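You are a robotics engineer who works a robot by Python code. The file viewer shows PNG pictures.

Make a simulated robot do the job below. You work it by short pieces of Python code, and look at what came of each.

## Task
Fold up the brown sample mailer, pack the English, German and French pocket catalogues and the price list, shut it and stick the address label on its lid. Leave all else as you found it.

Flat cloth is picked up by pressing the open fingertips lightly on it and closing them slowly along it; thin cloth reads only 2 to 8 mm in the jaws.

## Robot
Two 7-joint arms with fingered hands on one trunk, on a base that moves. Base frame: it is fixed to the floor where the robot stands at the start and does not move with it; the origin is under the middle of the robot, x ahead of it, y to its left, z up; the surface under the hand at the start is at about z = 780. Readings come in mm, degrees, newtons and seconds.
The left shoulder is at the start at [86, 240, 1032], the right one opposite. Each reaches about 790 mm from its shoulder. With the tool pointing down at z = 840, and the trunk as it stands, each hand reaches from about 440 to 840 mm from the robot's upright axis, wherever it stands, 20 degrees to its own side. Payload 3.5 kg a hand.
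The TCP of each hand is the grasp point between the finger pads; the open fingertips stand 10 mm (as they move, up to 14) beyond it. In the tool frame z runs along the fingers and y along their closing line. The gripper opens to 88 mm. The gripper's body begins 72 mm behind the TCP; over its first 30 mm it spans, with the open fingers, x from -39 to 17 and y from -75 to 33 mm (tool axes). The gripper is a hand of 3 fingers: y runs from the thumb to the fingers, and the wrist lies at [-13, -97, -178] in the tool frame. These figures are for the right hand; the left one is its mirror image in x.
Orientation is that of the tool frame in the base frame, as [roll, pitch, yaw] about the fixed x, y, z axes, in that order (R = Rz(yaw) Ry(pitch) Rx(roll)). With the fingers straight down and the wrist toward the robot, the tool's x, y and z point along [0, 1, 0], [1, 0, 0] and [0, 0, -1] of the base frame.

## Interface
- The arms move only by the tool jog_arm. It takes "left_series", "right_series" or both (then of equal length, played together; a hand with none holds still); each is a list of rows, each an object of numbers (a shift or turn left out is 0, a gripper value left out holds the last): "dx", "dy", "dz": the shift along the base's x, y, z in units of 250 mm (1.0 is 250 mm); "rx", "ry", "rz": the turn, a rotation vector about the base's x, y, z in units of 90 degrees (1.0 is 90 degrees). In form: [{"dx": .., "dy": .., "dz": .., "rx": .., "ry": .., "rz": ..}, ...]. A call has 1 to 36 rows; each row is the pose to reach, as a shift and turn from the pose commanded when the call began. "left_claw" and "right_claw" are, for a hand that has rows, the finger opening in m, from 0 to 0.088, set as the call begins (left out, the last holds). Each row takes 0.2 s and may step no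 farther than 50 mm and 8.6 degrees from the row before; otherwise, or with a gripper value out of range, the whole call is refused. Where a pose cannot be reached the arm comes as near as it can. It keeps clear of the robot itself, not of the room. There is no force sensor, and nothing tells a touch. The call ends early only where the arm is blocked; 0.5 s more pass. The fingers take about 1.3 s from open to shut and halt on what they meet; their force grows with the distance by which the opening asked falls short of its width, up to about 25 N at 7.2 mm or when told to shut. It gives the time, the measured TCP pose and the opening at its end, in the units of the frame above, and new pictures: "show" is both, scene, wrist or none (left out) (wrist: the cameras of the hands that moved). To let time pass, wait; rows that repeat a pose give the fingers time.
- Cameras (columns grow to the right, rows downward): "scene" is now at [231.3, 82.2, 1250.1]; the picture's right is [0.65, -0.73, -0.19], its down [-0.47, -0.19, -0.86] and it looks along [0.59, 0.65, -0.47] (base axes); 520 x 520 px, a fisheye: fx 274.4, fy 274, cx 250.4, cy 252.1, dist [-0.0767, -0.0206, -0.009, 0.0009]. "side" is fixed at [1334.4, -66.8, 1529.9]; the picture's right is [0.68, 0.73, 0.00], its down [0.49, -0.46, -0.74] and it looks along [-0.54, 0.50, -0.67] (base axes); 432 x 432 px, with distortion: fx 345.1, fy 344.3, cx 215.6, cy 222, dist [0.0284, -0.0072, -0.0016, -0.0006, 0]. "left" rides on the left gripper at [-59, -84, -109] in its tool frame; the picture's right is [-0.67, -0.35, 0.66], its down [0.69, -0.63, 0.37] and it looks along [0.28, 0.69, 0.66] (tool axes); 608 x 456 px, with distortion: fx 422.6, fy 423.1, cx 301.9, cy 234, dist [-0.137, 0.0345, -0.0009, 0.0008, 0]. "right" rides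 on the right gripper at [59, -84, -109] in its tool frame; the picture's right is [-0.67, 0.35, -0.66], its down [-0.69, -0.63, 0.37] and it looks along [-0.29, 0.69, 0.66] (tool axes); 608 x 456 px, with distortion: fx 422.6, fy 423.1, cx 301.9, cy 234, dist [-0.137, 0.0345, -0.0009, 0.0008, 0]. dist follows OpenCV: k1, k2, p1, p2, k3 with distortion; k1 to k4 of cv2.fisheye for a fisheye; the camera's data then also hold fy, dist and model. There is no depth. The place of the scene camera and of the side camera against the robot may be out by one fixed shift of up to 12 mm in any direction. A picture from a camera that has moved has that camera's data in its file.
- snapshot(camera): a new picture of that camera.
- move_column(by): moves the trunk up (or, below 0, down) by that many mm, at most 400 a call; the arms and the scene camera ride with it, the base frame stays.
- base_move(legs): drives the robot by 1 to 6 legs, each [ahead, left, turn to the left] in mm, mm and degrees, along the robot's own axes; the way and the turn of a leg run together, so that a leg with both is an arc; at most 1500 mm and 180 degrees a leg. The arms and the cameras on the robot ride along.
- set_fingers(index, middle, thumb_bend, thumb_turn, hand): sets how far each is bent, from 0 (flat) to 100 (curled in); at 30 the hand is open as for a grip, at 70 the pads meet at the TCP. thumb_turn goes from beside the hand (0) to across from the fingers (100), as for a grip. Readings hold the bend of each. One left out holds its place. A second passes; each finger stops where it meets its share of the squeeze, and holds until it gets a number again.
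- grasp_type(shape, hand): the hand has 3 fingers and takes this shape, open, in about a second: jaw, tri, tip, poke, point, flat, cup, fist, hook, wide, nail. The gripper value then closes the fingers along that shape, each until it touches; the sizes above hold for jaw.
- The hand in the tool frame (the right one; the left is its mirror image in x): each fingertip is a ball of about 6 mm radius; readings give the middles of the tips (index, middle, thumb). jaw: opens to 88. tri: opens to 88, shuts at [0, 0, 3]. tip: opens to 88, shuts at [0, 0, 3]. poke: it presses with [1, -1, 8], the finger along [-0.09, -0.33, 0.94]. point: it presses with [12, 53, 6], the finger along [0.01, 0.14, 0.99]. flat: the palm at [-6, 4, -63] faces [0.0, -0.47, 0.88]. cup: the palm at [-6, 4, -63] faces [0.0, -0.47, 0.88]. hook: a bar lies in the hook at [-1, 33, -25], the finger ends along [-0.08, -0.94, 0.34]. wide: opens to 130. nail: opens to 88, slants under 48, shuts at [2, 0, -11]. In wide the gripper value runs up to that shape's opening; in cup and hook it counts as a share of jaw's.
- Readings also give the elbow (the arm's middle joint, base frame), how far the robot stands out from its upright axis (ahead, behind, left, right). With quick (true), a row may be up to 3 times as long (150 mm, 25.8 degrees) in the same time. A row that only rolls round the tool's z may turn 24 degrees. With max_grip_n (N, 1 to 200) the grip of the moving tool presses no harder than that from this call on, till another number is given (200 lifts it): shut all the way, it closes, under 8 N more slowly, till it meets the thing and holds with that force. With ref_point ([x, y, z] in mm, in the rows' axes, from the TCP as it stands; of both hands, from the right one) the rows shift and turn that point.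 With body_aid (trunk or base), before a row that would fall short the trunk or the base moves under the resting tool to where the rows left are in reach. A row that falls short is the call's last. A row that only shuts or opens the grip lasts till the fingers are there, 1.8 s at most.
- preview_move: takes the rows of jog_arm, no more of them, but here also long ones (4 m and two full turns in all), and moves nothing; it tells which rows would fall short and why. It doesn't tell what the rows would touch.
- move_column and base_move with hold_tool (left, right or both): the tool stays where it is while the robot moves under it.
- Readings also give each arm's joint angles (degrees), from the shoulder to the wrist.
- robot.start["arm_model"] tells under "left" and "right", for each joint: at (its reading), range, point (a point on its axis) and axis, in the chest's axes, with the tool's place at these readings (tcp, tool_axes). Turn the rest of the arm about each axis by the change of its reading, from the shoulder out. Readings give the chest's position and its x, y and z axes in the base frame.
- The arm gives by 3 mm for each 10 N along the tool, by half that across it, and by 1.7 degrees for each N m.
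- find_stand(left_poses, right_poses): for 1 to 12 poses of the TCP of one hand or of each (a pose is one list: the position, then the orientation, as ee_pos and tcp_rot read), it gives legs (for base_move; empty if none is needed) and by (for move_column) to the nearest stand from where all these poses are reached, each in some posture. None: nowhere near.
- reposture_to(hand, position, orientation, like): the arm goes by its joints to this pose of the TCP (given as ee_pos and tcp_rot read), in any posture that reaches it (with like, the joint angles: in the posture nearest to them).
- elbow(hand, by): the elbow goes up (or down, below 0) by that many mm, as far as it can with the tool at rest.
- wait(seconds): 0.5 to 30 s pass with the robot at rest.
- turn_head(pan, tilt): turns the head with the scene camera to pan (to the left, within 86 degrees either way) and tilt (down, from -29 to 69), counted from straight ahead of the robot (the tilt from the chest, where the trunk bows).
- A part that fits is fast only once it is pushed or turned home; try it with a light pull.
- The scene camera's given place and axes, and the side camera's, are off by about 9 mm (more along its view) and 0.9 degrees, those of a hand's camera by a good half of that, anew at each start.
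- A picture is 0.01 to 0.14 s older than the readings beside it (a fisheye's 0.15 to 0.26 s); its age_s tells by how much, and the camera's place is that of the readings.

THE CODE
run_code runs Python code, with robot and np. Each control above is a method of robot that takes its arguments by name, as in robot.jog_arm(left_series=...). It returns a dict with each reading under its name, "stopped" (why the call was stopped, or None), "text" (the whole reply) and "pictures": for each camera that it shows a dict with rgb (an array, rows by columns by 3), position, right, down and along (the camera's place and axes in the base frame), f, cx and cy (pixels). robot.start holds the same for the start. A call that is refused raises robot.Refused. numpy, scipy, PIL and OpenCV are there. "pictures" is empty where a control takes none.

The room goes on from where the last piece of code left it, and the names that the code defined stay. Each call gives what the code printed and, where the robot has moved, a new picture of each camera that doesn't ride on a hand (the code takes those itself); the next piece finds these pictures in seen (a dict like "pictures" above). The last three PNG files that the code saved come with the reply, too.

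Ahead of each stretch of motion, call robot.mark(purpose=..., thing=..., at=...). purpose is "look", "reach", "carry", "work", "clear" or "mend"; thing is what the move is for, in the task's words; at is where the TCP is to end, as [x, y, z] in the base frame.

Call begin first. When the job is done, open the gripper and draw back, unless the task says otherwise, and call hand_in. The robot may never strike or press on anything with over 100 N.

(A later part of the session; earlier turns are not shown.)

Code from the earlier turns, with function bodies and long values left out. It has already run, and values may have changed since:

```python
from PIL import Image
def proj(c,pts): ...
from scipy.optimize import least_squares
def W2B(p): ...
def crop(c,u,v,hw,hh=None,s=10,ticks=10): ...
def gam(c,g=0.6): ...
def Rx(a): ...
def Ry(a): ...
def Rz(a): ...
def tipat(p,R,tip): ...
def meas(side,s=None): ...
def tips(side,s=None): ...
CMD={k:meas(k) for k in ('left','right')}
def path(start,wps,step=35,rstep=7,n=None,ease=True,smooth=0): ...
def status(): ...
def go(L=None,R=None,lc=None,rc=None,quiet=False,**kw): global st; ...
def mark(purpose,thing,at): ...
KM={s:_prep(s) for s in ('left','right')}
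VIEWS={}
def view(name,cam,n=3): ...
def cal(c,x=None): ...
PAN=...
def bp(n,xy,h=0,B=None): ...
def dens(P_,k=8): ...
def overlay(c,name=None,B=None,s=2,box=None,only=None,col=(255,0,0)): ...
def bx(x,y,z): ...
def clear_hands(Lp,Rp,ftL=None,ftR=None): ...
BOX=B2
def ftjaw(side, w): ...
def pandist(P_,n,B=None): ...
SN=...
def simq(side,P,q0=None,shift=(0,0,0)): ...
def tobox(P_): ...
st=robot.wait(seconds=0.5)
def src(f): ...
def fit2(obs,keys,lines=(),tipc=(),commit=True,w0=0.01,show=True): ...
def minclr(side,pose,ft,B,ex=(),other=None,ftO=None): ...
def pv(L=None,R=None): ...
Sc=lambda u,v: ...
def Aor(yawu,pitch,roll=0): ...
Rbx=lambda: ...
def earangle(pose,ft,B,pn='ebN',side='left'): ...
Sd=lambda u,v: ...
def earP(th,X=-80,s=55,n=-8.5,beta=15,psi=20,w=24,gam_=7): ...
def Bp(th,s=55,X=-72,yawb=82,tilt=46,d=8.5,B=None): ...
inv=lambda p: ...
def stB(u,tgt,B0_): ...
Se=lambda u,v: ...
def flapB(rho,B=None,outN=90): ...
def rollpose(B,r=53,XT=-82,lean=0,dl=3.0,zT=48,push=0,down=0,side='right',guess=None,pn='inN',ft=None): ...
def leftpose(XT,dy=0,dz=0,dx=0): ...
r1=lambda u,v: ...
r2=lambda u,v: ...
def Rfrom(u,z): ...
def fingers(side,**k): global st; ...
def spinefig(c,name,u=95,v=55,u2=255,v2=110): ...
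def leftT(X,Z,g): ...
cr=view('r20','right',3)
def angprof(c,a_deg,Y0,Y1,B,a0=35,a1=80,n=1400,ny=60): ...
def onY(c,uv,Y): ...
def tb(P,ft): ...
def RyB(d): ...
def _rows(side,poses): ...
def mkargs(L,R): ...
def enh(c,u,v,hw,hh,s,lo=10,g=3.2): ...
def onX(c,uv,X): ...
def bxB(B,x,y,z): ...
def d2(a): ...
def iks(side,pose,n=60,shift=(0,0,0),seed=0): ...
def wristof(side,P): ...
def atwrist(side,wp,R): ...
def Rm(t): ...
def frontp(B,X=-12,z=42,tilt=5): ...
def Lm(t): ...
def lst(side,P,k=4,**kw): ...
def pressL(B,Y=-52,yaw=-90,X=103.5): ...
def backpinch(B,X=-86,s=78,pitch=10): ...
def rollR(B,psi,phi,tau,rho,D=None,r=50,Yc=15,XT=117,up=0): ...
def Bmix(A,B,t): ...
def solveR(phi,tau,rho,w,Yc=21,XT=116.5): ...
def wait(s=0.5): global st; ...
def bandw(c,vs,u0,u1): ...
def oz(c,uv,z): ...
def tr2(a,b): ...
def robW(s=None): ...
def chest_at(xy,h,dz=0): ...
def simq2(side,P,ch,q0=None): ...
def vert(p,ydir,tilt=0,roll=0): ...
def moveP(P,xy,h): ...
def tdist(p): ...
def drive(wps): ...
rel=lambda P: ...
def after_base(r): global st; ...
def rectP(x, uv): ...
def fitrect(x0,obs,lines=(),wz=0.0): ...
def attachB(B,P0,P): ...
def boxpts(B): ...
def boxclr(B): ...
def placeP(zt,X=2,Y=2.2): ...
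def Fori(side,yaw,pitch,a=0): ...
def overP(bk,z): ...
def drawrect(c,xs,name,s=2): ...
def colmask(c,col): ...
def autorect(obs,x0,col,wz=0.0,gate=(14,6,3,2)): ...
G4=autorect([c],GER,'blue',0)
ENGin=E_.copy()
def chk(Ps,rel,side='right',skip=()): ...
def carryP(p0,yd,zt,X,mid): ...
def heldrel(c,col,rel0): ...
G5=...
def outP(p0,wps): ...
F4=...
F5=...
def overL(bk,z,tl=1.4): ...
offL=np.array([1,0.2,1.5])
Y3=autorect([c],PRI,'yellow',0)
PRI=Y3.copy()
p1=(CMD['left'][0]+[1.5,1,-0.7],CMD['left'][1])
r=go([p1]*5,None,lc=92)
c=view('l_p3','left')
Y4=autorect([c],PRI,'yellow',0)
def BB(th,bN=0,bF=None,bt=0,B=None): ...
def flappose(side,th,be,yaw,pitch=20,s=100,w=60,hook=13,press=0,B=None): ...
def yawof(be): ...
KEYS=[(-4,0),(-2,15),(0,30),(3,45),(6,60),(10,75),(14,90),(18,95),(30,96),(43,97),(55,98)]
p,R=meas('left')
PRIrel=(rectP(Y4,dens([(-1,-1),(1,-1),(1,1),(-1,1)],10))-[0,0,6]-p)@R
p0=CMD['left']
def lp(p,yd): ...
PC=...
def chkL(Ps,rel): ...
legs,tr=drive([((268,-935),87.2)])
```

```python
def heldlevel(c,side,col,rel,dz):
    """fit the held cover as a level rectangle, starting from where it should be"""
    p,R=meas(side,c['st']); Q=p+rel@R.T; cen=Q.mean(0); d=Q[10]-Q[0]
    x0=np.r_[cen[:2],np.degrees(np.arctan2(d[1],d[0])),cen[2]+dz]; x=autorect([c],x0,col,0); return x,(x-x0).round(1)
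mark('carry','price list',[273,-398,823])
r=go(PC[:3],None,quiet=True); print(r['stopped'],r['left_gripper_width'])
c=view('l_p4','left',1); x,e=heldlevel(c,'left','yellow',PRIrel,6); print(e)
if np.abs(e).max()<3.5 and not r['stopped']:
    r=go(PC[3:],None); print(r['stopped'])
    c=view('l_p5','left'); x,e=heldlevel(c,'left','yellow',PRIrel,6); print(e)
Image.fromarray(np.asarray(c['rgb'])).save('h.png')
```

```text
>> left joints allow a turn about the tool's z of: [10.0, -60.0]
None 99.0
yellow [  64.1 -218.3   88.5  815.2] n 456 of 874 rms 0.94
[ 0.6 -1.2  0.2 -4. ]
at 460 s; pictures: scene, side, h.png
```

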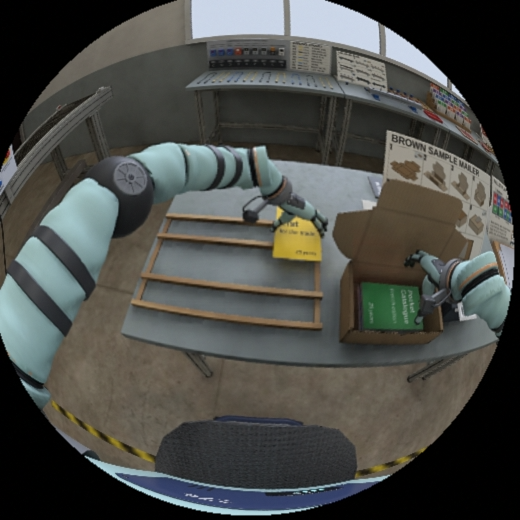

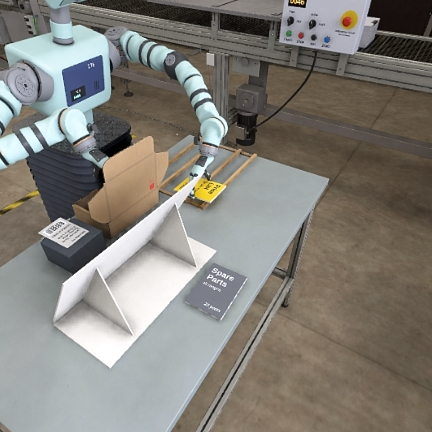

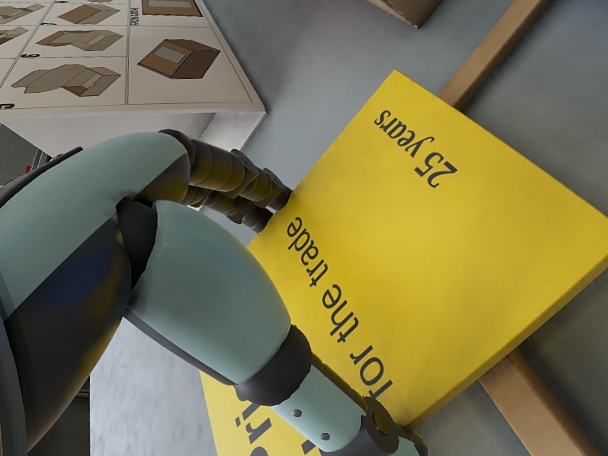

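```python
c1=VIEWS['l_p3']; c2=VIEWS['l_p4']; c3=view('l_p4b','left',1)
o=np.hstack([crop(k,275,205,50,50,4,ticks=20) for k in (c1,c2,c3)]); o2=np.hstack([crop(k,400,406,50,50,4,ticks=20) for k in (c1,c2,c3)])
Image.fromarray(np.vstack([o,o2])).save('Sa.png')
status(); print(st['t'],c3.get('age_s'))
def fit6(c,col,x0):
    cc=cal(c); P_=colmask(c,col); ring=dens([(-1,-1),(1,-1),(1,1),(-1,1)],120)*[74,52.5]
    pts=lambda x:np.c_[ring,np.zeros(len(ring))]@(Rz(x[2])@Ry(x[4])@Rx(x[5])).T+[x[0],x[1],x[3]]
    def res(x):
        Q=np.nan_to_num(proj(cc,W2B(pts(x))),nan=1e4); T=np.roll(Q,-1,0)-Q; T/=np.linalg.norm(T,axis=1)[:,None]+1e-9
        i=((P_[:,None]-Q[None])**2).sum(2).argmin(1); e=P_-Q[i]; d=T[i,0]*e[:,1]-T[i,1]*e[:,0]
        return np.where(np.linalg.norm(e,axis=1)>np.abs(d)+4,np.linalg.norm(e,axis=1),d)
    x=np.r_[x0,0,0]
    for g in (8,4,2,1.5):
        k=np.abs(res(x))<g; x=least_squares(lambda x:res(x)[k],x,loss='soft_l1').x
    print(x.round(1),k.sum(),res(x)[k].std().round(2)); return x
for k,x0 in ((c1,Y4),(c2,x),(c3,x)): fit6(k,'yellow',x0); print('  tcp',meas('left',k['st'])[0].round(1))
```

```text
left tcp [  65.6 -216.7  816.5] off [1.2 0.  0.2] ang 0.3 w 99.0 q [ 103.   14. -123.   41.  -16.   49.   78.] elbow [-166. -451. 1115.]
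    tips [[118.5, -222.6, 817.2], [120.5, -209.4, 817.9], [6.2, -217.0, 817.7]] tool [[-4.3, 53.0, 0.1], [9.0, 54.6, 1.0], [-1.9, -59.3, -2.9]] [28.0, 27.0, 3.0, 98.0]
right tcp [ 275.7 -411.4  894.9] off [ 1.7  1.8 -2.1] ang 0.2 w 109.9 q [  30.   73.  -22.  142.   76. -104.  100.] elbow [ 531. -653. 1030.]
    tips [[273.2, -353.0, 898.7], [287.4, -350.5, 897.7], [272.0, -471.6, 899.5]] tool [[5.2, 58.2, -3.8], [-8.8, 61.4, -2.8], [0.8, -60.3, -4.6]] [24.0, 23.0, 0.0, 100.0]
459.7 0.116
[  60.4 -213.6   87.7  811.     0.7    7.1] 571 0.36
  tcp [  69.1 -214.7  797.2]
[  60.6 -217.6   88.1  824.3   -2.7    4.2] 522 0.33
  tcp [  65.6 -216.7  816.5]
[  59.8 -217.5   88.   825.5   -2.5    5. ] 545 0.38
  tcp [  65.6 -216.7  816.5]
at 460 s; pictures: Sa.png
```

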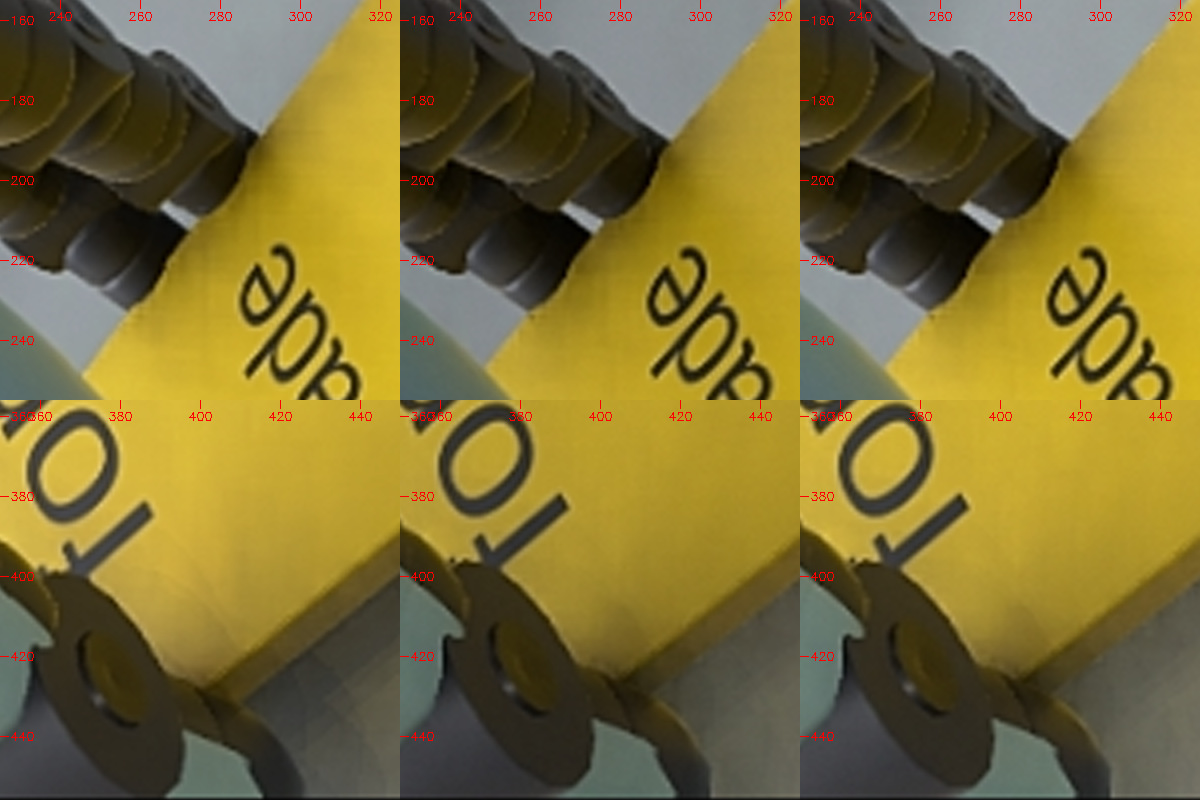

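```python
def fit5(c,col,x0,side='left'):
    cc=cal(c); P_=colmask(c,col); ring=dens([(-1,-1),(1,-1),(1,1),(-1,1)],120)*[74,52.5]
    pts=lambda x:np.c_[ring,np.zeros(len(ring))]@(Rz(x[2])@Ry(x[4])).T+[x[0],x[1],x[3]]
    def res(x):
        Q=np.nan_to_num(proj(cc,W2B(pts(x))),nan=1e4); T=np.roll(Q,-1,0)-Q; T/=np.linalg.norm(T,axis=1)[:,None]+1e-9
        i=((P_[:,None]-Q[None])**2).sum(2).argmin(1); e=P_-Q[i]; d=T[i,0]*e[:,1]-T[i,1]*e[:,0]
        return np.where(np.linalg.norm(e,axis=1)>np.abs(d)+4,np.linalg.norm(e,axis=1),d)
    x=np.r_[x0[:4],0]
    for g in (8,4,2,1.5):
        k=np.abs(res(x))<g; x=least_squares(lambda x:res(x)[k],x,loss='soft_l1').x
    T=(tips(side,c['st'])-[x[0],x[1],x[3]])@(Rz(x[2])@Ry(x[4]))
    print(x.round(1),k.sum(),res(x)[k].std().round(2),'tips in booklet frame',T.round(1).tolist()); return x
for k,x0 in ((VIEWS['l_p2'],Y3),(c1,Y4),(c2,x),(c3,x)): fit5(k,'yellow',x0)
for nm,x0,col in (('r_g3',G4,'blue'),('r_g5',G5,'blue'),('r_f3',F4,'green'),('r_f5',F5,'green'),('r_a',ENGin,'red')): fit5(VIEWS[nm],col,x0,'right')
print(proj(cal(c3),W2B(tips('left'))).round(1))
```

```text
[  67.5 -214.5   88.3  799.4   -0.1] 646 0.39 tips in booklet frame [[-7.6, -64.3, 5.8], [6.9, -64.9, 6.1], [-2.7, 66.9, 4.4]]
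[  66.9 -215.1   88.3  799.9    0. ] 559 0.42 tips in booklet frame [[-5.2, -55.7, -1.4], [9.4, -56.7, -1.2], [-0.0, 57.5, -0.4]]
[  64.  -218.5   88.7  817.9   -3.3] 518 0.4 tips in booklet frame [[-2.9, -54.5, -0.6], [10.4, -56.3, -0.6], [0.2, 57.8, -0.2]]
[  63.8 -218.6   88.6  818.1   -3.3] 527 0.4 tips in booklet frame [[-2.8, -54.7, -0.7], [10.5, -56.4, -0.8], [0.3, 57.6, -0.4]]
[  55.2 -395.9   86.5  808.    -0. ] 607 0.42 tips in booklet frame [[-9.0, 56.4, -6.4], [6.6, 55.7, -8.5], [-3.6, -57.3, -4.2]]
[ 270.3 -396.7   -3.4  808.3    0.2] 587 0.41 tips in booklet frame [[-7.9, 54.6, -4.4], [7.3, 54.3, -7.2], [-1.5, -57.5, -3.7]]
[-149.4 -385.1   91.2  807.8    0.1] 609 0.36 tips in booklet frame [[-9.4, 56.7, -5.7], [3.6, 55.8, -7.8], [-5.3, -56.9, -4.5]]
[ 270.9 -399.5   -3.1  818.6    0.2] 529 0.41 tips in booklet frame [[-6.8, 56.5, -4.8], [8.3, 54.2, -4.8], [-1.4, -58.1, -3.1]]
[ 273.1 -400.    -2.3  795.1    0.3] 623 0.57 tips in booklet frame [[-6.0, 56.4, -3.5], [9.6, 56.1, -4.1], [-1.1, -56.4, -0.1]]
[[282.5 200.9]
 [263.4 220.7]
 [405.6 450.6]]
at 460 s; pictures: none, as the robot has not moved
```

```python
r=wait(1.0)
c4=view('l_p4c','left',2); x4=fit5(c4,'yellow',x)
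o=np.hstack([crop(k,275,205,40,40,5,ticks=20) for k in (c1,c3,c4)]); o2=np.hstack([crop(k,392,75,40,40,5,ticks=20) for k in (c1,c3,c4)])
Image.fromarray(np.vstack([o,o2])).save('Sa.png'); status()
```

```text
[  64.2 -218.1   87.9  817.5   -3.5] 528 0.4 tips in booklet frame [[-4.7, -55.4, 0.4], [10.1, -55.8, -1.0], [0.9, 56.5, -0.5]]
left tcp [  65.5 -217.3  815.7] off [ 1.2 -0.6 -0.6] ang 0.3 w 99.1 q [ 103.   14. -123.   41.  -16.   49.   78.] elbow [-167. -451. 1115.]
    tips [[119.4, -224.8, 817.6], [120.4, -210.0, 817.1], [7.8, -215.1, 817.1]] tool [[-5.7, 54.1, -1.3], [9.0, 54.6, 1.0], [0.6, -57.7, -2.7]] [28.0, 27.0, 4.0, 98.0]
right tcp [ 275.8 -411.1  894.7] off [ 1.7  2.1 -2.3] ang 0.2 w 109.9 q [  30.   73.  -22.  142.   76. -104.  100.] elbow [ 531. -653. 1030.]
    tips [[273.3, -352.7, 898.4], [287.5, -350.2, 897.4], [272.1, -471.3, 899.4]] tool [[5.2, 58.2, -3.8], [-8.8, 61.4, -2.8], [0.8, -60.3, -4.6]] [24.0, 23.0, 0.0, 100.0]
at 461 s; pictures: scene, side, Sa.png
```

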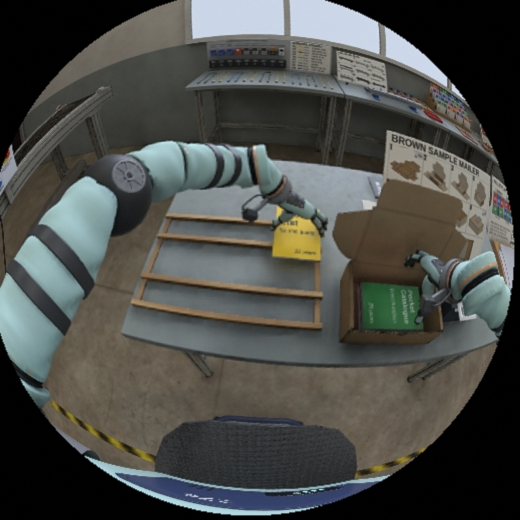

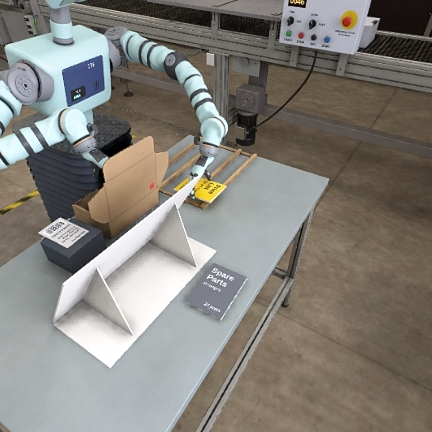

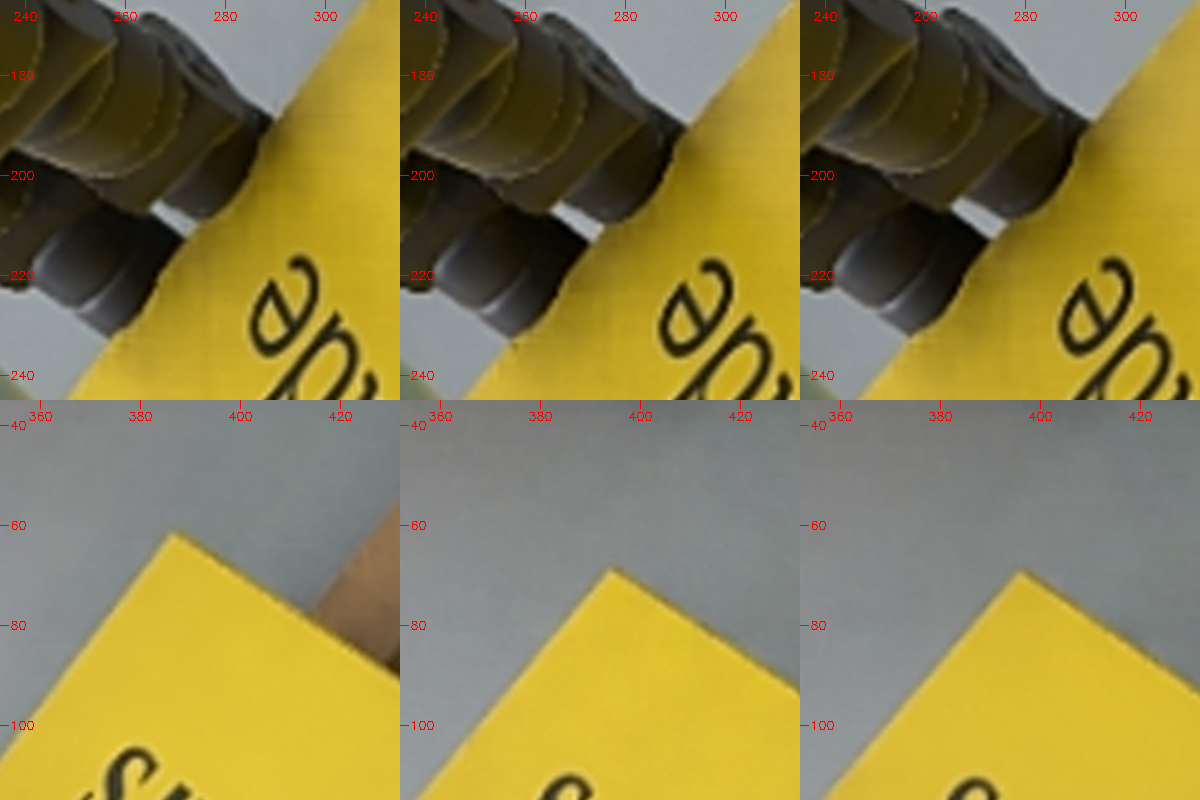

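```python
r=go(PC[3:],None); print(r['stopped'])
c5=view('l_p5','left'); p,R=meas('left'); Q=p+PRIrel@R.T; x5=fit5(c5,'yellow',np.r_[Q.mean(0)[:2],181.2,Q.mean(0)[2]+5])
o=np.hstack([crop(k,275,205,40,40,5,ticks=20) for k in (c1,c4,c5)]); o2=np.hstack([crop(k,392,75,40,40,5,ticks=20) for k in (c1,c4,c5)])
Image.fromarray(np.vstack([o,o2])).save('Sa.png')
```

```text
>> left joints allow a turn about the tool's z of: [200.0, -10.0]
left tcp [  -7.4 -378.5  887.2] off [ 2.6 -2.5  1.2] ang 0.4 w 99.2 q [ 142.   18. -133.  117.   80.  -54.  148.] elbow [-129. -522. 1316.]
    tips [[-2.4, -324.3, 889.3], [-17.3, -324.1, 888.8], [-6.2, -436.6, 888.7]] tool [[-5.7, 54.1, -1.3], [9.0, 54.6, 1.0], [0.1, -58.1, -3.1]] [28.0, 27.0, 6.0, 98.0]
right tcp [ 276.  -411.3  894.7] off [ 2.   1.9 -2.3] ang 0.2 w 109.9 q [  30.   72.  -22.  142.   76. -104.  100.] elbow [ 531. -650. 1028.]
    tips [[273.7, -352.9, 898.4], [287.8, -350.4, 897.4], [272.3, -471.5, 899.4]] tool [[5.2, 58.2, -3.8], [-8.8, 61.4, -2.8], [0.8, -60.3, -4.6]] [24.0, 23.0, 0.0, 100.0]
None
[  -5.8 -378.1  181.3  886.2   -6.1] 423 0.41 tips in booklet frame [[-4.2, -53.7, 3.6], [10.5, -54.3, 1.5], [1.9, 58.5, 2.3]]
at 464 s; pictures: scene, side, Sa.png
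```

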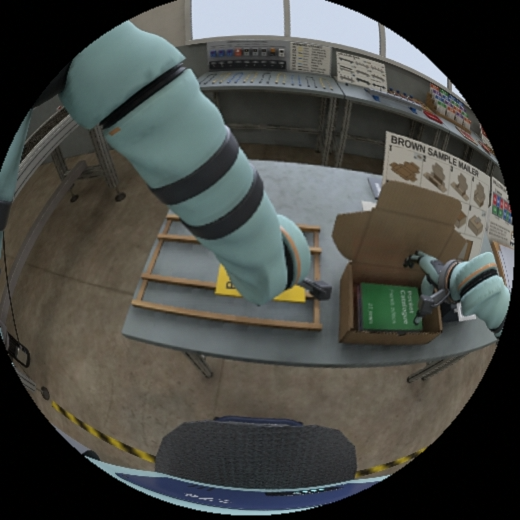

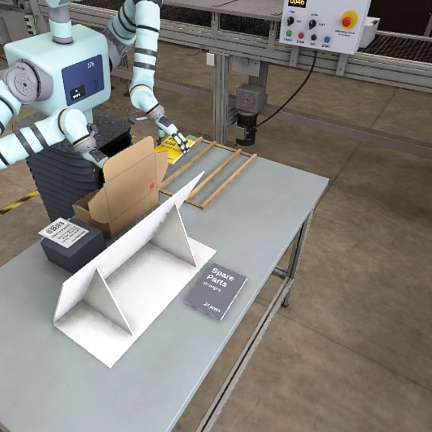

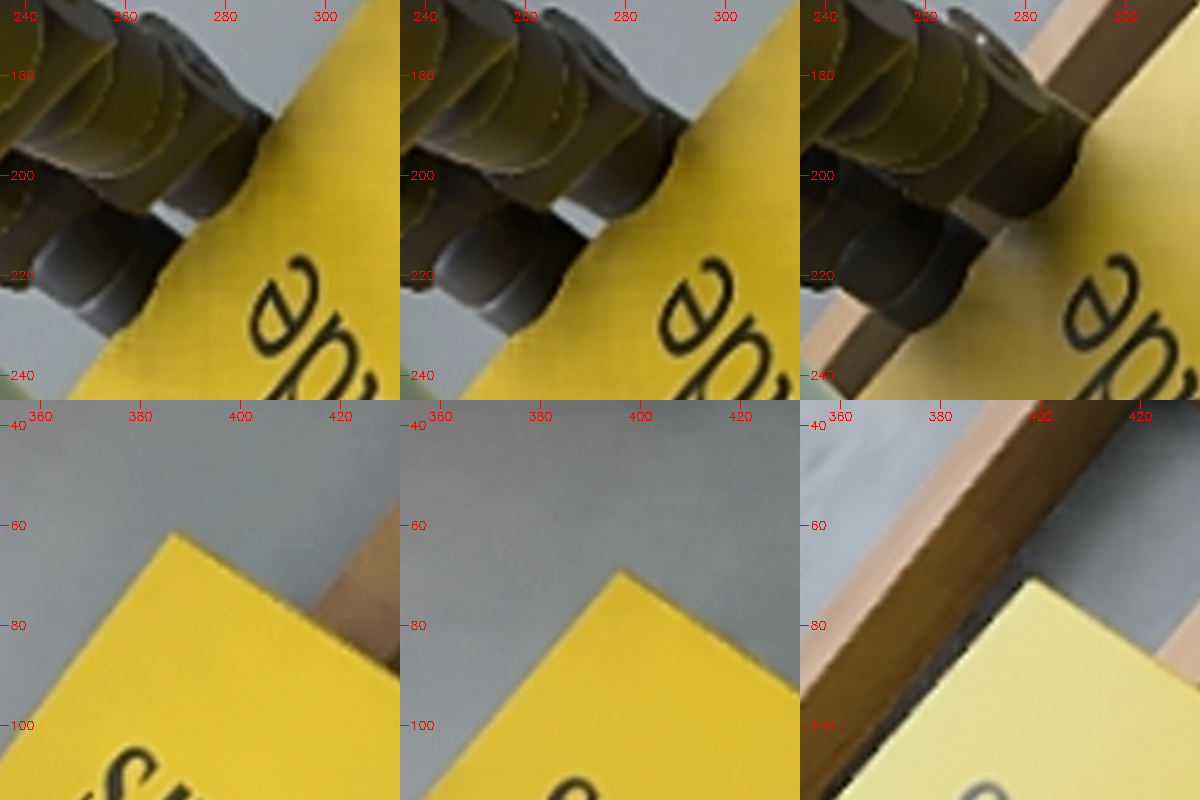

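```python
legs,tr=drive([((268,-935),87.2)])
r=robot.base_move(legs=[[float(v) for v in l] for l in legs]); print(r['stopped'],r['text'][:200]); after_base(r); status()
c6=view('l_p6','left',2); overlay(c6,'h.png')
o=np.hstack([crop(k,275,205,40,40,5,ticks=20) for k in (c1,c5,c6)]); o2=np.hstack([crop(k,392,75,40,40,5,ticks=20) for k in (c1,c5,c6)])
Image.fromarray(np.vstack([o,o2])).save('Sa.png')
c=view('sc_p6','scene'); overlay(c,'Sb.png',s=4,box=(150,130,410,360))
```

```text
None t: 466.4
left_ee_pos: [423.6, 288.8, 886.6]
left_tcp_rot: [178.4, -6.9, 104.2]
left_gripper_width: 99.4
left_shape: wide
left_bend: [27.0, 27.0, 6.0, 98.0]
left_fingertips: [[-5.0, 55.3, -0.4], [8.9, 
robot [ 269.2 -928.7] 87.4
left tcp [ 268.5 -473.6  886.6] off [-0.9 -5.   0.6] ang 0.4 w 99.4 q [ 142.   18. -133.  117.   80.  -54.  148.] elbow [ 140. -609. 1318.]
    tips [[276.4, -418.6, 887.9], [262.4, -417.6, 888.0], [265.8, -530.0, 887.2]] tool [[-5.0, 55.3, -0.4], [8.9, 55.6, 1.2], [0.0, -56.4, -2.2]] [27.0, 27.0, 6.0, 98.0]
right tcp [ 550.1 -527.   894.7] off [-0.3 -2.5 -2.3] ang 0.1 w 109.9 q [  30.   72.  -22.  142.   76. -105.  100.] elbow [ 788. -786. 1026.]
    tips [[551.7, -468.5, 898.5], [566.0, -467.0, 897.5], [542.2, -586.7, 899.3]] tool [[5.2, 58.2, -3.8], [-8.8, 61.4, -2.8], [0.8, -60.3, -4.6]] [24.0, 23.0, 0.0, 100.0]
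at 466 s; pictures: scene, side, h.png, Sa.png, Sb.png
```

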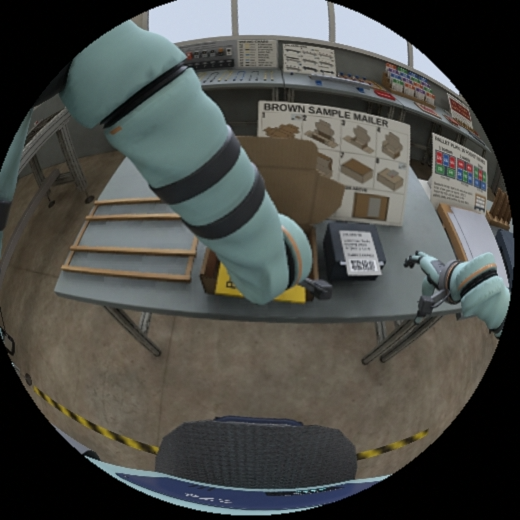

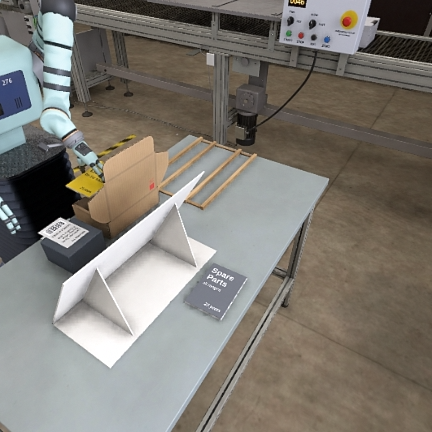

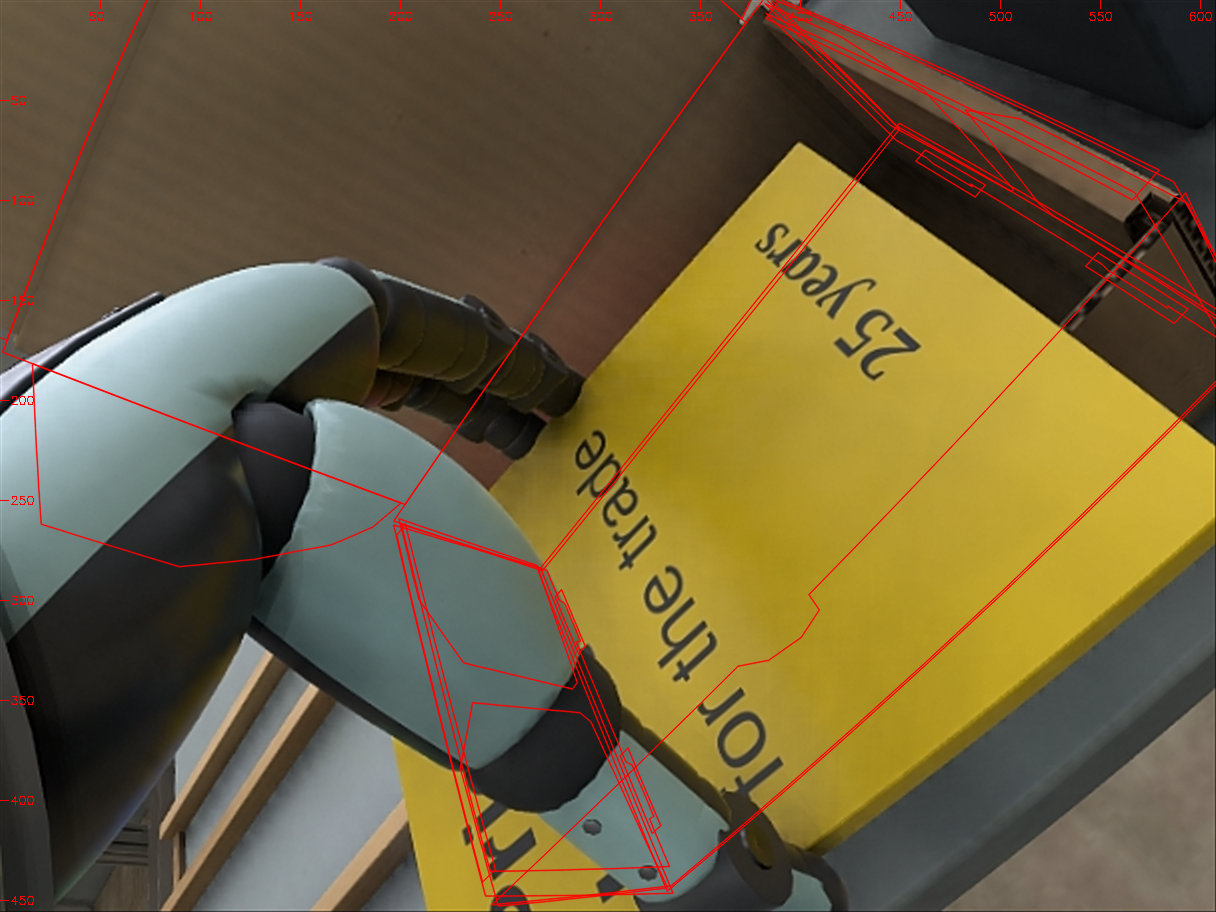

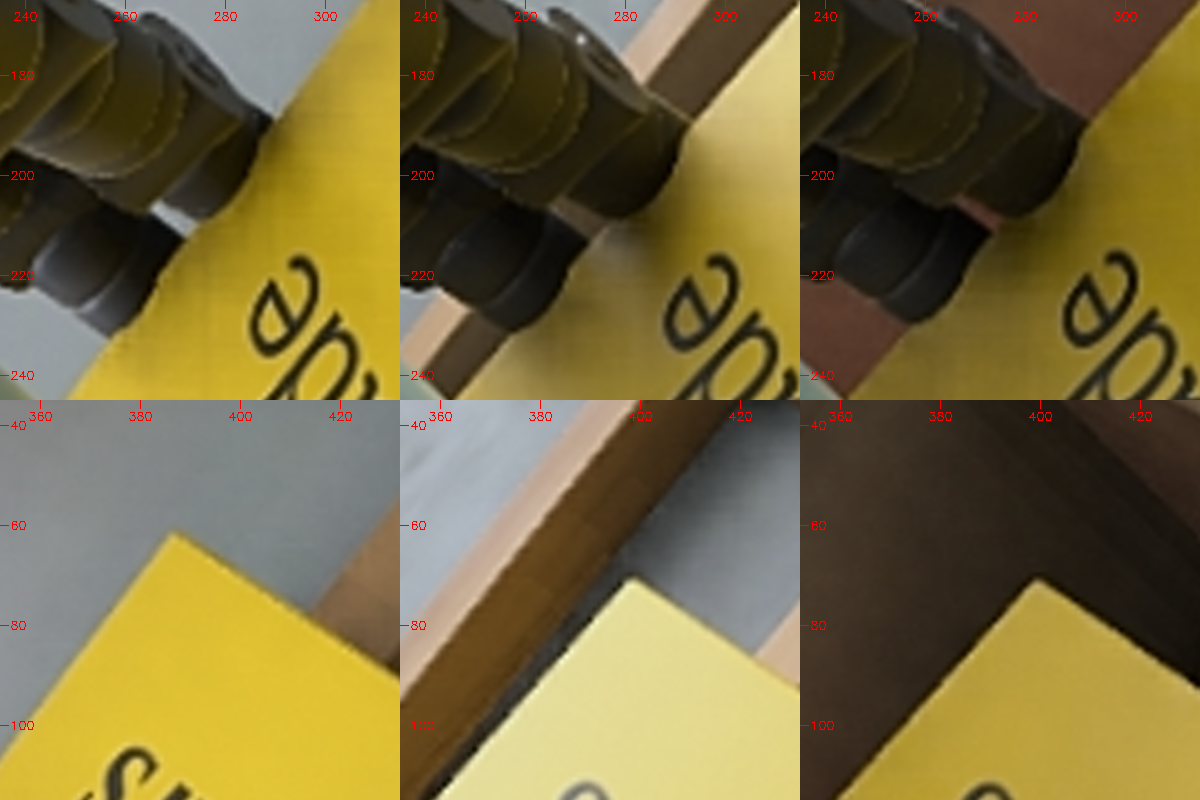

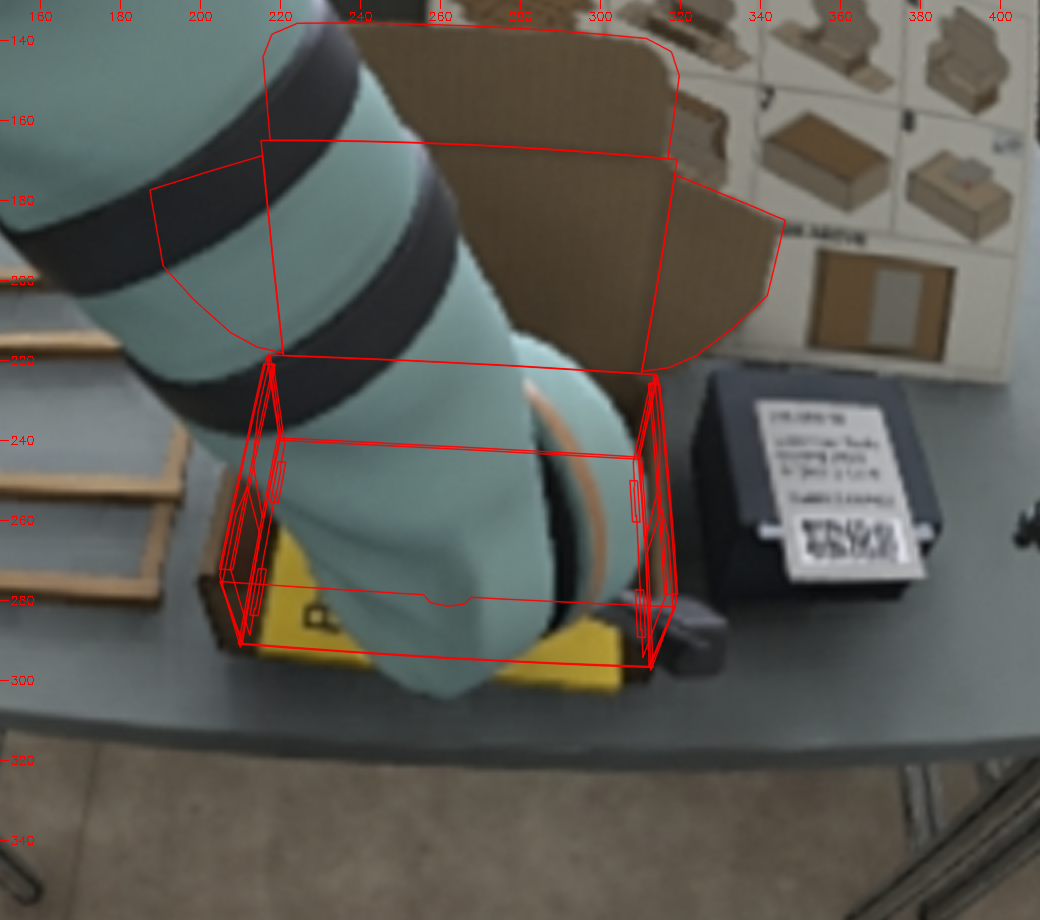

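```python
for k in CMD: CMD[k]=(meas(k)[0],CMD[k][1])
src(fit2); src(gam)
c=VIEWS['l_p6']; o=gam(crop(c,480,85,128,85,5,ticks=20),0.6) if gam.__code__.co_argcount>1 else crop(c,480,85,128,85,5,ticks=20); Image.fromarray(o).save('Sa.png')
cr=view('r_p6','right'); overlay(cr,'h.png')
```

```text
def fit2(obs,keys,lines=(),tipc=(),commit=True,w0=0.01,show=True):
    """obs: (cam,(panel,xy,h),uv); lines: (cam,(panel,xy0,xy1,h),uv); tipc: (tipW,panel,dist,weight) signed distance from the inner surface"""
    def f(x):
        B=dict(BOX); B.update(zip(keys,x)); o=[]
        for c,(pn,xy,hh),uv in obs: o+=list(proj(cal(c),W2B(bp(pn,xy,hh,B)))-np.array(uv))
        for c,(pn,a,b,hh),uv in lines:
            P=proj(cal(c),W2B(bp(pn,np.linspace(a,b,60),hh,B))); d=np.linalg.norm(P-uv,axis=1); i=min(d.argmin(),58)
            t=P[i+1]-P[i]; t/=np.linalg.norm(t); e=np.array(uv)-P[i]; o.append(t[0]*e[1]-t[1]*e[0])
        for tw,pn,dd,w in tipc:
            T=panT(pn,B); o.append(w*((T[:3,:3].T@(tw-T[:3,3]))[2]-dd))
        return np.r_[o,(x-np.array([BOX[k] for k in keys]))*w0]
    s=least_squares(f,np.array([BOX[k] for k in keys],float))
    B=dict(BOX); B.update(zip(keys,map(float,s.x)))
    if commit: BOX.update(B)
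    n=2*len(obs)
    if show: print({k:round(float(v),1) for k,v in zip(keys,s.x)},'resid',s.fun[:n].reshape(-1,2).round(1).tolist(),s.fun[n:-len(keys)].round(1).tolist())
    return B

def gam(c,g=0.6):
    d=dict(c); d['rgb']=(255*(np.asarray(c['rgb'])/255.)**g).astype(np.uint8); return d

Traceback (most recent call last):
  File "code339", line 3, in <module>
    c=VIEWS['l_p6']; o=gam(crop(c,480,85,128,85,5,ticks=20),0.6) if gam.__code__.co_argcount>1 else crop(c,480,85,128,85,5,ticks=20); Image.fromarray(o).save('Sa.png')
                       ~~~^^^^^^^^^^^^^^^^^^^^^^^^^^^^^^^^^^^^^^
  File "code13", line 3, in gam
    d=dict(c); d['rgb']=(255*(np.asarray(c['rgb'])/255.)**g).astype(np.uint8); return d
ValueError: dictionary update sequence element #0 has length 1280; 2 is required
at 466 s; pictures: none, as the robot has not moved
```

```python
c=VIEWS['l_p6']; Image.fromarray(crop(gam(c,0.55),480,85,128,85,5,ticks=20)).save('Sa.png')
cr=view('r_p6','right'); overlay(gam(cr,0.8),'h.png')
```

```text
at 466 s; pictures: Sa.png, h.png
```

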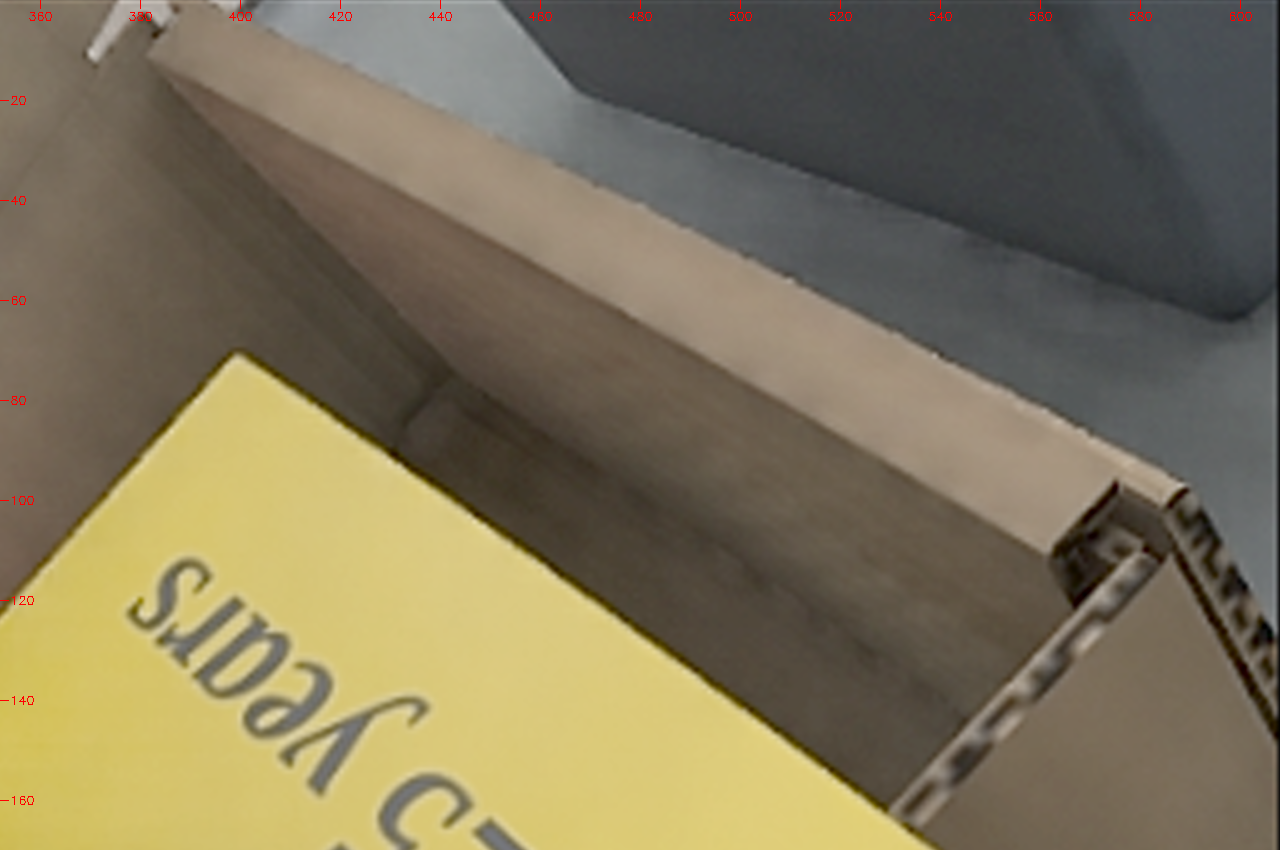

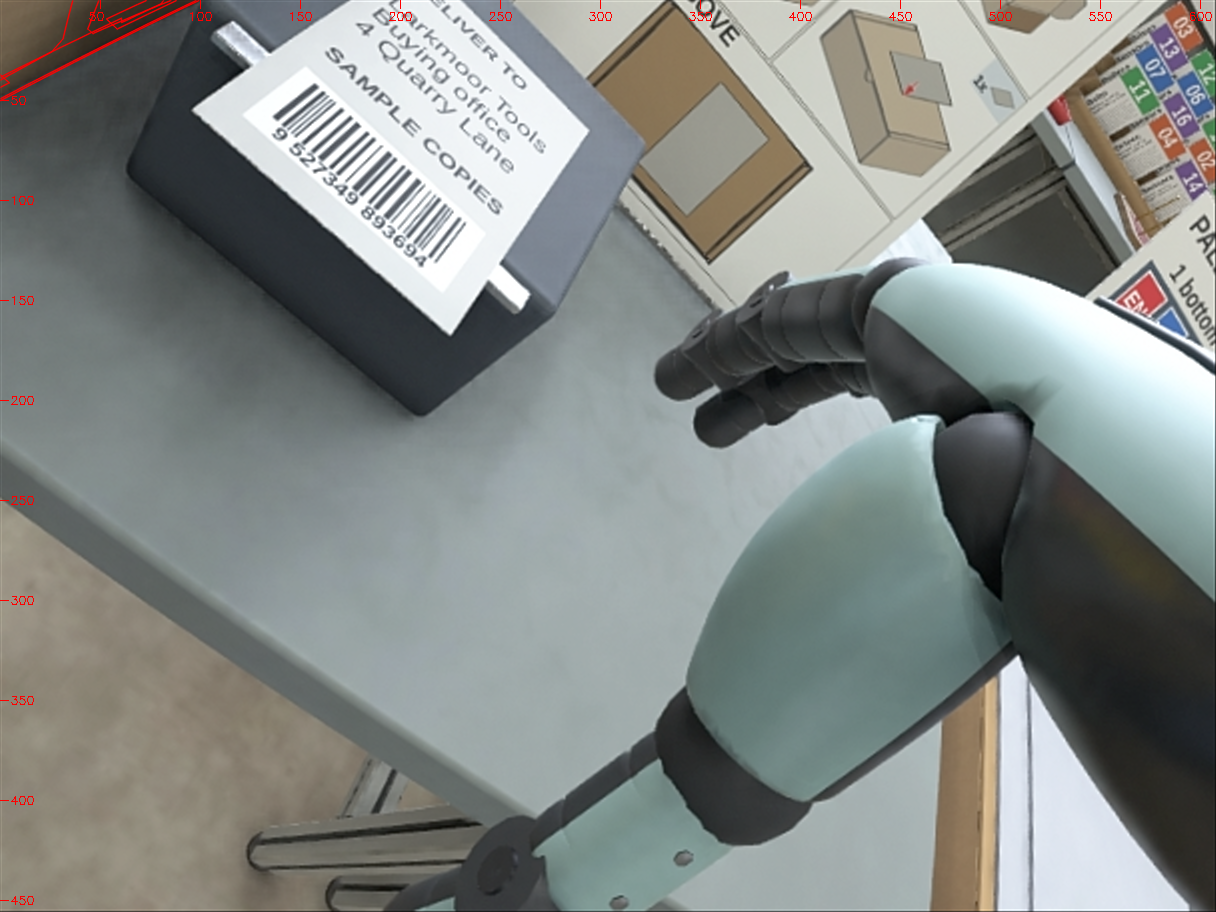

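```python
c=VIEWS['l_p6']
obs=[(c,('spF',(186.7,-68),-2),(561.5,111)),(c,('spF',(186.7,68),-2),(382,11.5)),(c,('outF',(180.2,-72.5),-2),(589,97.5))]
lines=[(c,('front',(108,-140.5),(20,-140.5),0),(530,162)),(c,('front',(108,-140.5),(20,-140.5),0),(577,110)),(c,('front',(108,-140.5),(20,-140.5),-2),(536,166)),(c,('front',(108,-140.5),(20,-140.5),-2),(583,113)),
 (c,('spF',(186.7,-68),(186.7,68),-2),(472,61)),(c,('spF',(179,-68),(179,68),-2),(480,40.5))]
Bt=fit2(obs,['x','y','a','front'],lines,commit=False); Bt2=fit2(obs,['x','y','a','front','dz'],lines,commit=False); Bt3=fit2(obs,['x','y','front'],lines,commit=False)
p,R=meas('left'); Q=p+PRIrel@R.T; x6=fit5(c,'yellow',np.r_[Q.mean(0)[:2],177.4,Q.mean(0)[2]+5]); print(p,Q.mean(0))
```

```text
{'x': 269.8, 'y': -401.6, 'a': -3.8, 'front': 88.7} resid [[0.1, -0.6], [-1.2, -0.4], [0.3, 0.7]] [0.2, 1.5, -1.9, 0.2, -1.6, 1.6]
{'x': 270.1, 'y': -400.9, 'a': -3.7, 'front': 88.7, 'dz': -1.0} resid [[0.1, -0.8], [-0.4, 0.0], [0.1, 0.6]] [0.3, 1.5, -1.9, 0.2, -1.6, 1.7]
{'x': 269.0, 'y': -403.2, 'front': 88.8} resid [[1.1, -1.8], [-3.2, 2.2], [1.1, -1.0]] [0.7, 1.0, -1.4, -0.3, -0.7, 2.6]
[ 270.7 -475.1  176.8  888.    -5.5] 517 0.34 tips in booklet frame [[-2.5, -56.7, 0.1], [11.5, -57.0, -1.1], [1.7, 55.0, -1.0]]
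[ 268.5 -473.6  886.6] [ 268.8 -475.7  883.3]
at 466 s; pictures: none, as the robot has not moved
```

```python
BOX.update(x=269.6,y=-402.0,a=-3.2,front=88.7); offL=np.zeros(3)
p,R=meas('left'); ring=dens([(-1,-1),(1,-1),(1,1),(-1,1)],10)*[74,52.5]
PRIrel=((np.c_[ring,np.full(len(ring),-6.)]@(Rz(x6[2])@Ry(x6[4])).T+[x6[0],x6[1],x6[3]])-p)@R
def lq(X,Y,z,roll=1.7): return vert(np.r_[bx(X,Y,0)[:2],z],90+BOX['a']+0.5,1.4,roll)
PC=path(CMD['left'],[(*lq(-3,-3,879),26),(*lq(-3,1,860),22),(*lq(-3,1.5,834),18),(*lq(-3,1.5,822.5),9)],smooth=0.6)
chkL(PC,PRIrel); print(pv(PC,None)); Q=PC[-1][0]+PRIrel@PC[-1][1].T; print(tobox(Q[[0,10,20,30]]).round(1))
print([ (q.round().tolist(),el.round().tolist()) for q,e,el in simq('left',PC)][-1])
```

```text
[ 268. -462.  885.] 87 booklet front 24 hand (49.6, 'front:t_tip')
[ 267. -439.  883.] 87 booklet front 24 hand (33.2, 'front:t_tip')
[ 267. -416.  880.] 87 booklet front 24 hand (25.0, 'front:t_tip')
[ 267. -403.  869.] 87 booklet front 21 hand (15.4, 'lid:m_tip')
[ 267. -401.  851.] 87 booklet front 19 hand (11.6, 'lid:m_tip')
[ 267. -400.  836.] 87 booklet front 19 hand (10.1, 'front:t_tip')
[ 267. -400.  827.] 87 booklet front 19 hand (9.8, 'back:m_tip')
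[ 267. -400.  822.] 87 booklet front 19 hand (9.6, 'back:m_tip')
every row is in reach
[[ 73.   52.7  35.2]
 [-74.9  52.4  36. ]
 [-74.7 -52.6  36.3]
 [ 73.3 -52.3  35.5]]
([126.0, 20.0, -136.0, 101.0, 67.0, -47.0, 144.0], [113.0, -560.0, 1241.0])
at 466 s; pictures: scene, side
```

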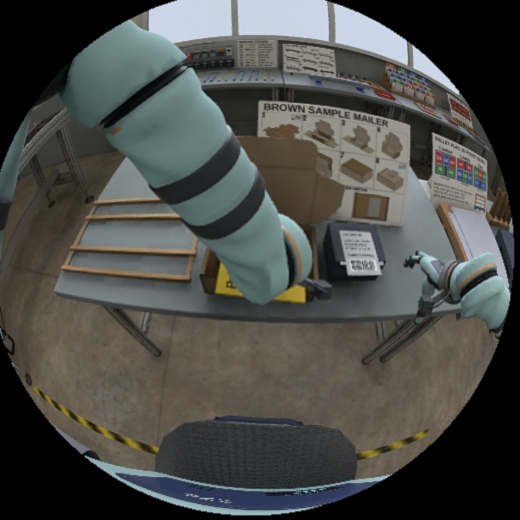

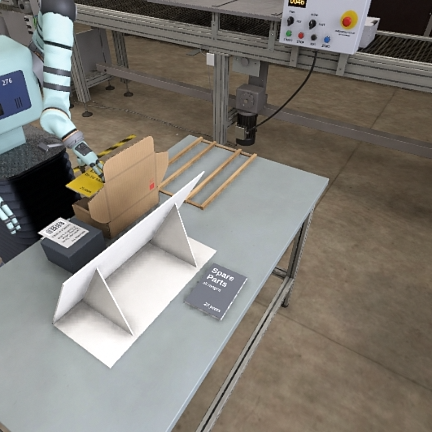

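```python
mark('carry','price list',PC[-1][0])
r=go(PC,None); print(r['stopped'])
c=view('l_p7','left'); x7=fit5(c,'yellow',np.r_[bx(-0.5,0,0)[:2],176.8,824]); print(tobox(np.r_[x7[:2],x7[3]])); overlay(gam(c,0.7),'h.png')
```

```text
>> left joints allow a turn about the tool's z of: [170.0, -70.0]
left tcp [ 267.6 -400.3  822.9] off [ 1.  -0.   0.4] ang 0.3 w 99.4 q [ 118.   27. -124.  102.   69.  -60.  138.] elbow [  65. -543. 1215.]
    tips [[275.5, -345.4, 824.5], [261.5, -344.6, 823.3], [264.1, -456.6, 822.8]] tool [[-5.0, 55.3, -0.4], [9.0, 55.3, 1.2], [0.7, -56.3, -1.3]] [27.0, 27.0, 6.0, 98.0]
right tcp [ 549.7 -526.   894.1] off [-0.3  0.9 -0.6] ang 0.1 w 109.9 q [  30.   73.  -22.  142.   76. -105.  100.] elbow [ 788. -786. 1026.]
    tips [[551.4, -467.6, 897.9], [565.6, -466.1, 896.9], [541.9, -585.8, 898.7]] tool [[5.2, 58.2, -3.8], [-8.8, 61.4, -2.8], [0.8, -60.3, -4.6]] [24.0, 23.0, 0.0, 100.0]
None
[ 260.1 -416.6  178.8  864.4   -4.2] 163 0.68 tips in booklet frame [[-16.7, -71.5, -38.8], [-2.8, -71.9, -41.0], [-7.9, 39.9, -41.1]]
[ -8.7 -15.1  82. ]
at 468 s; pictures: scene, side, h.png
```

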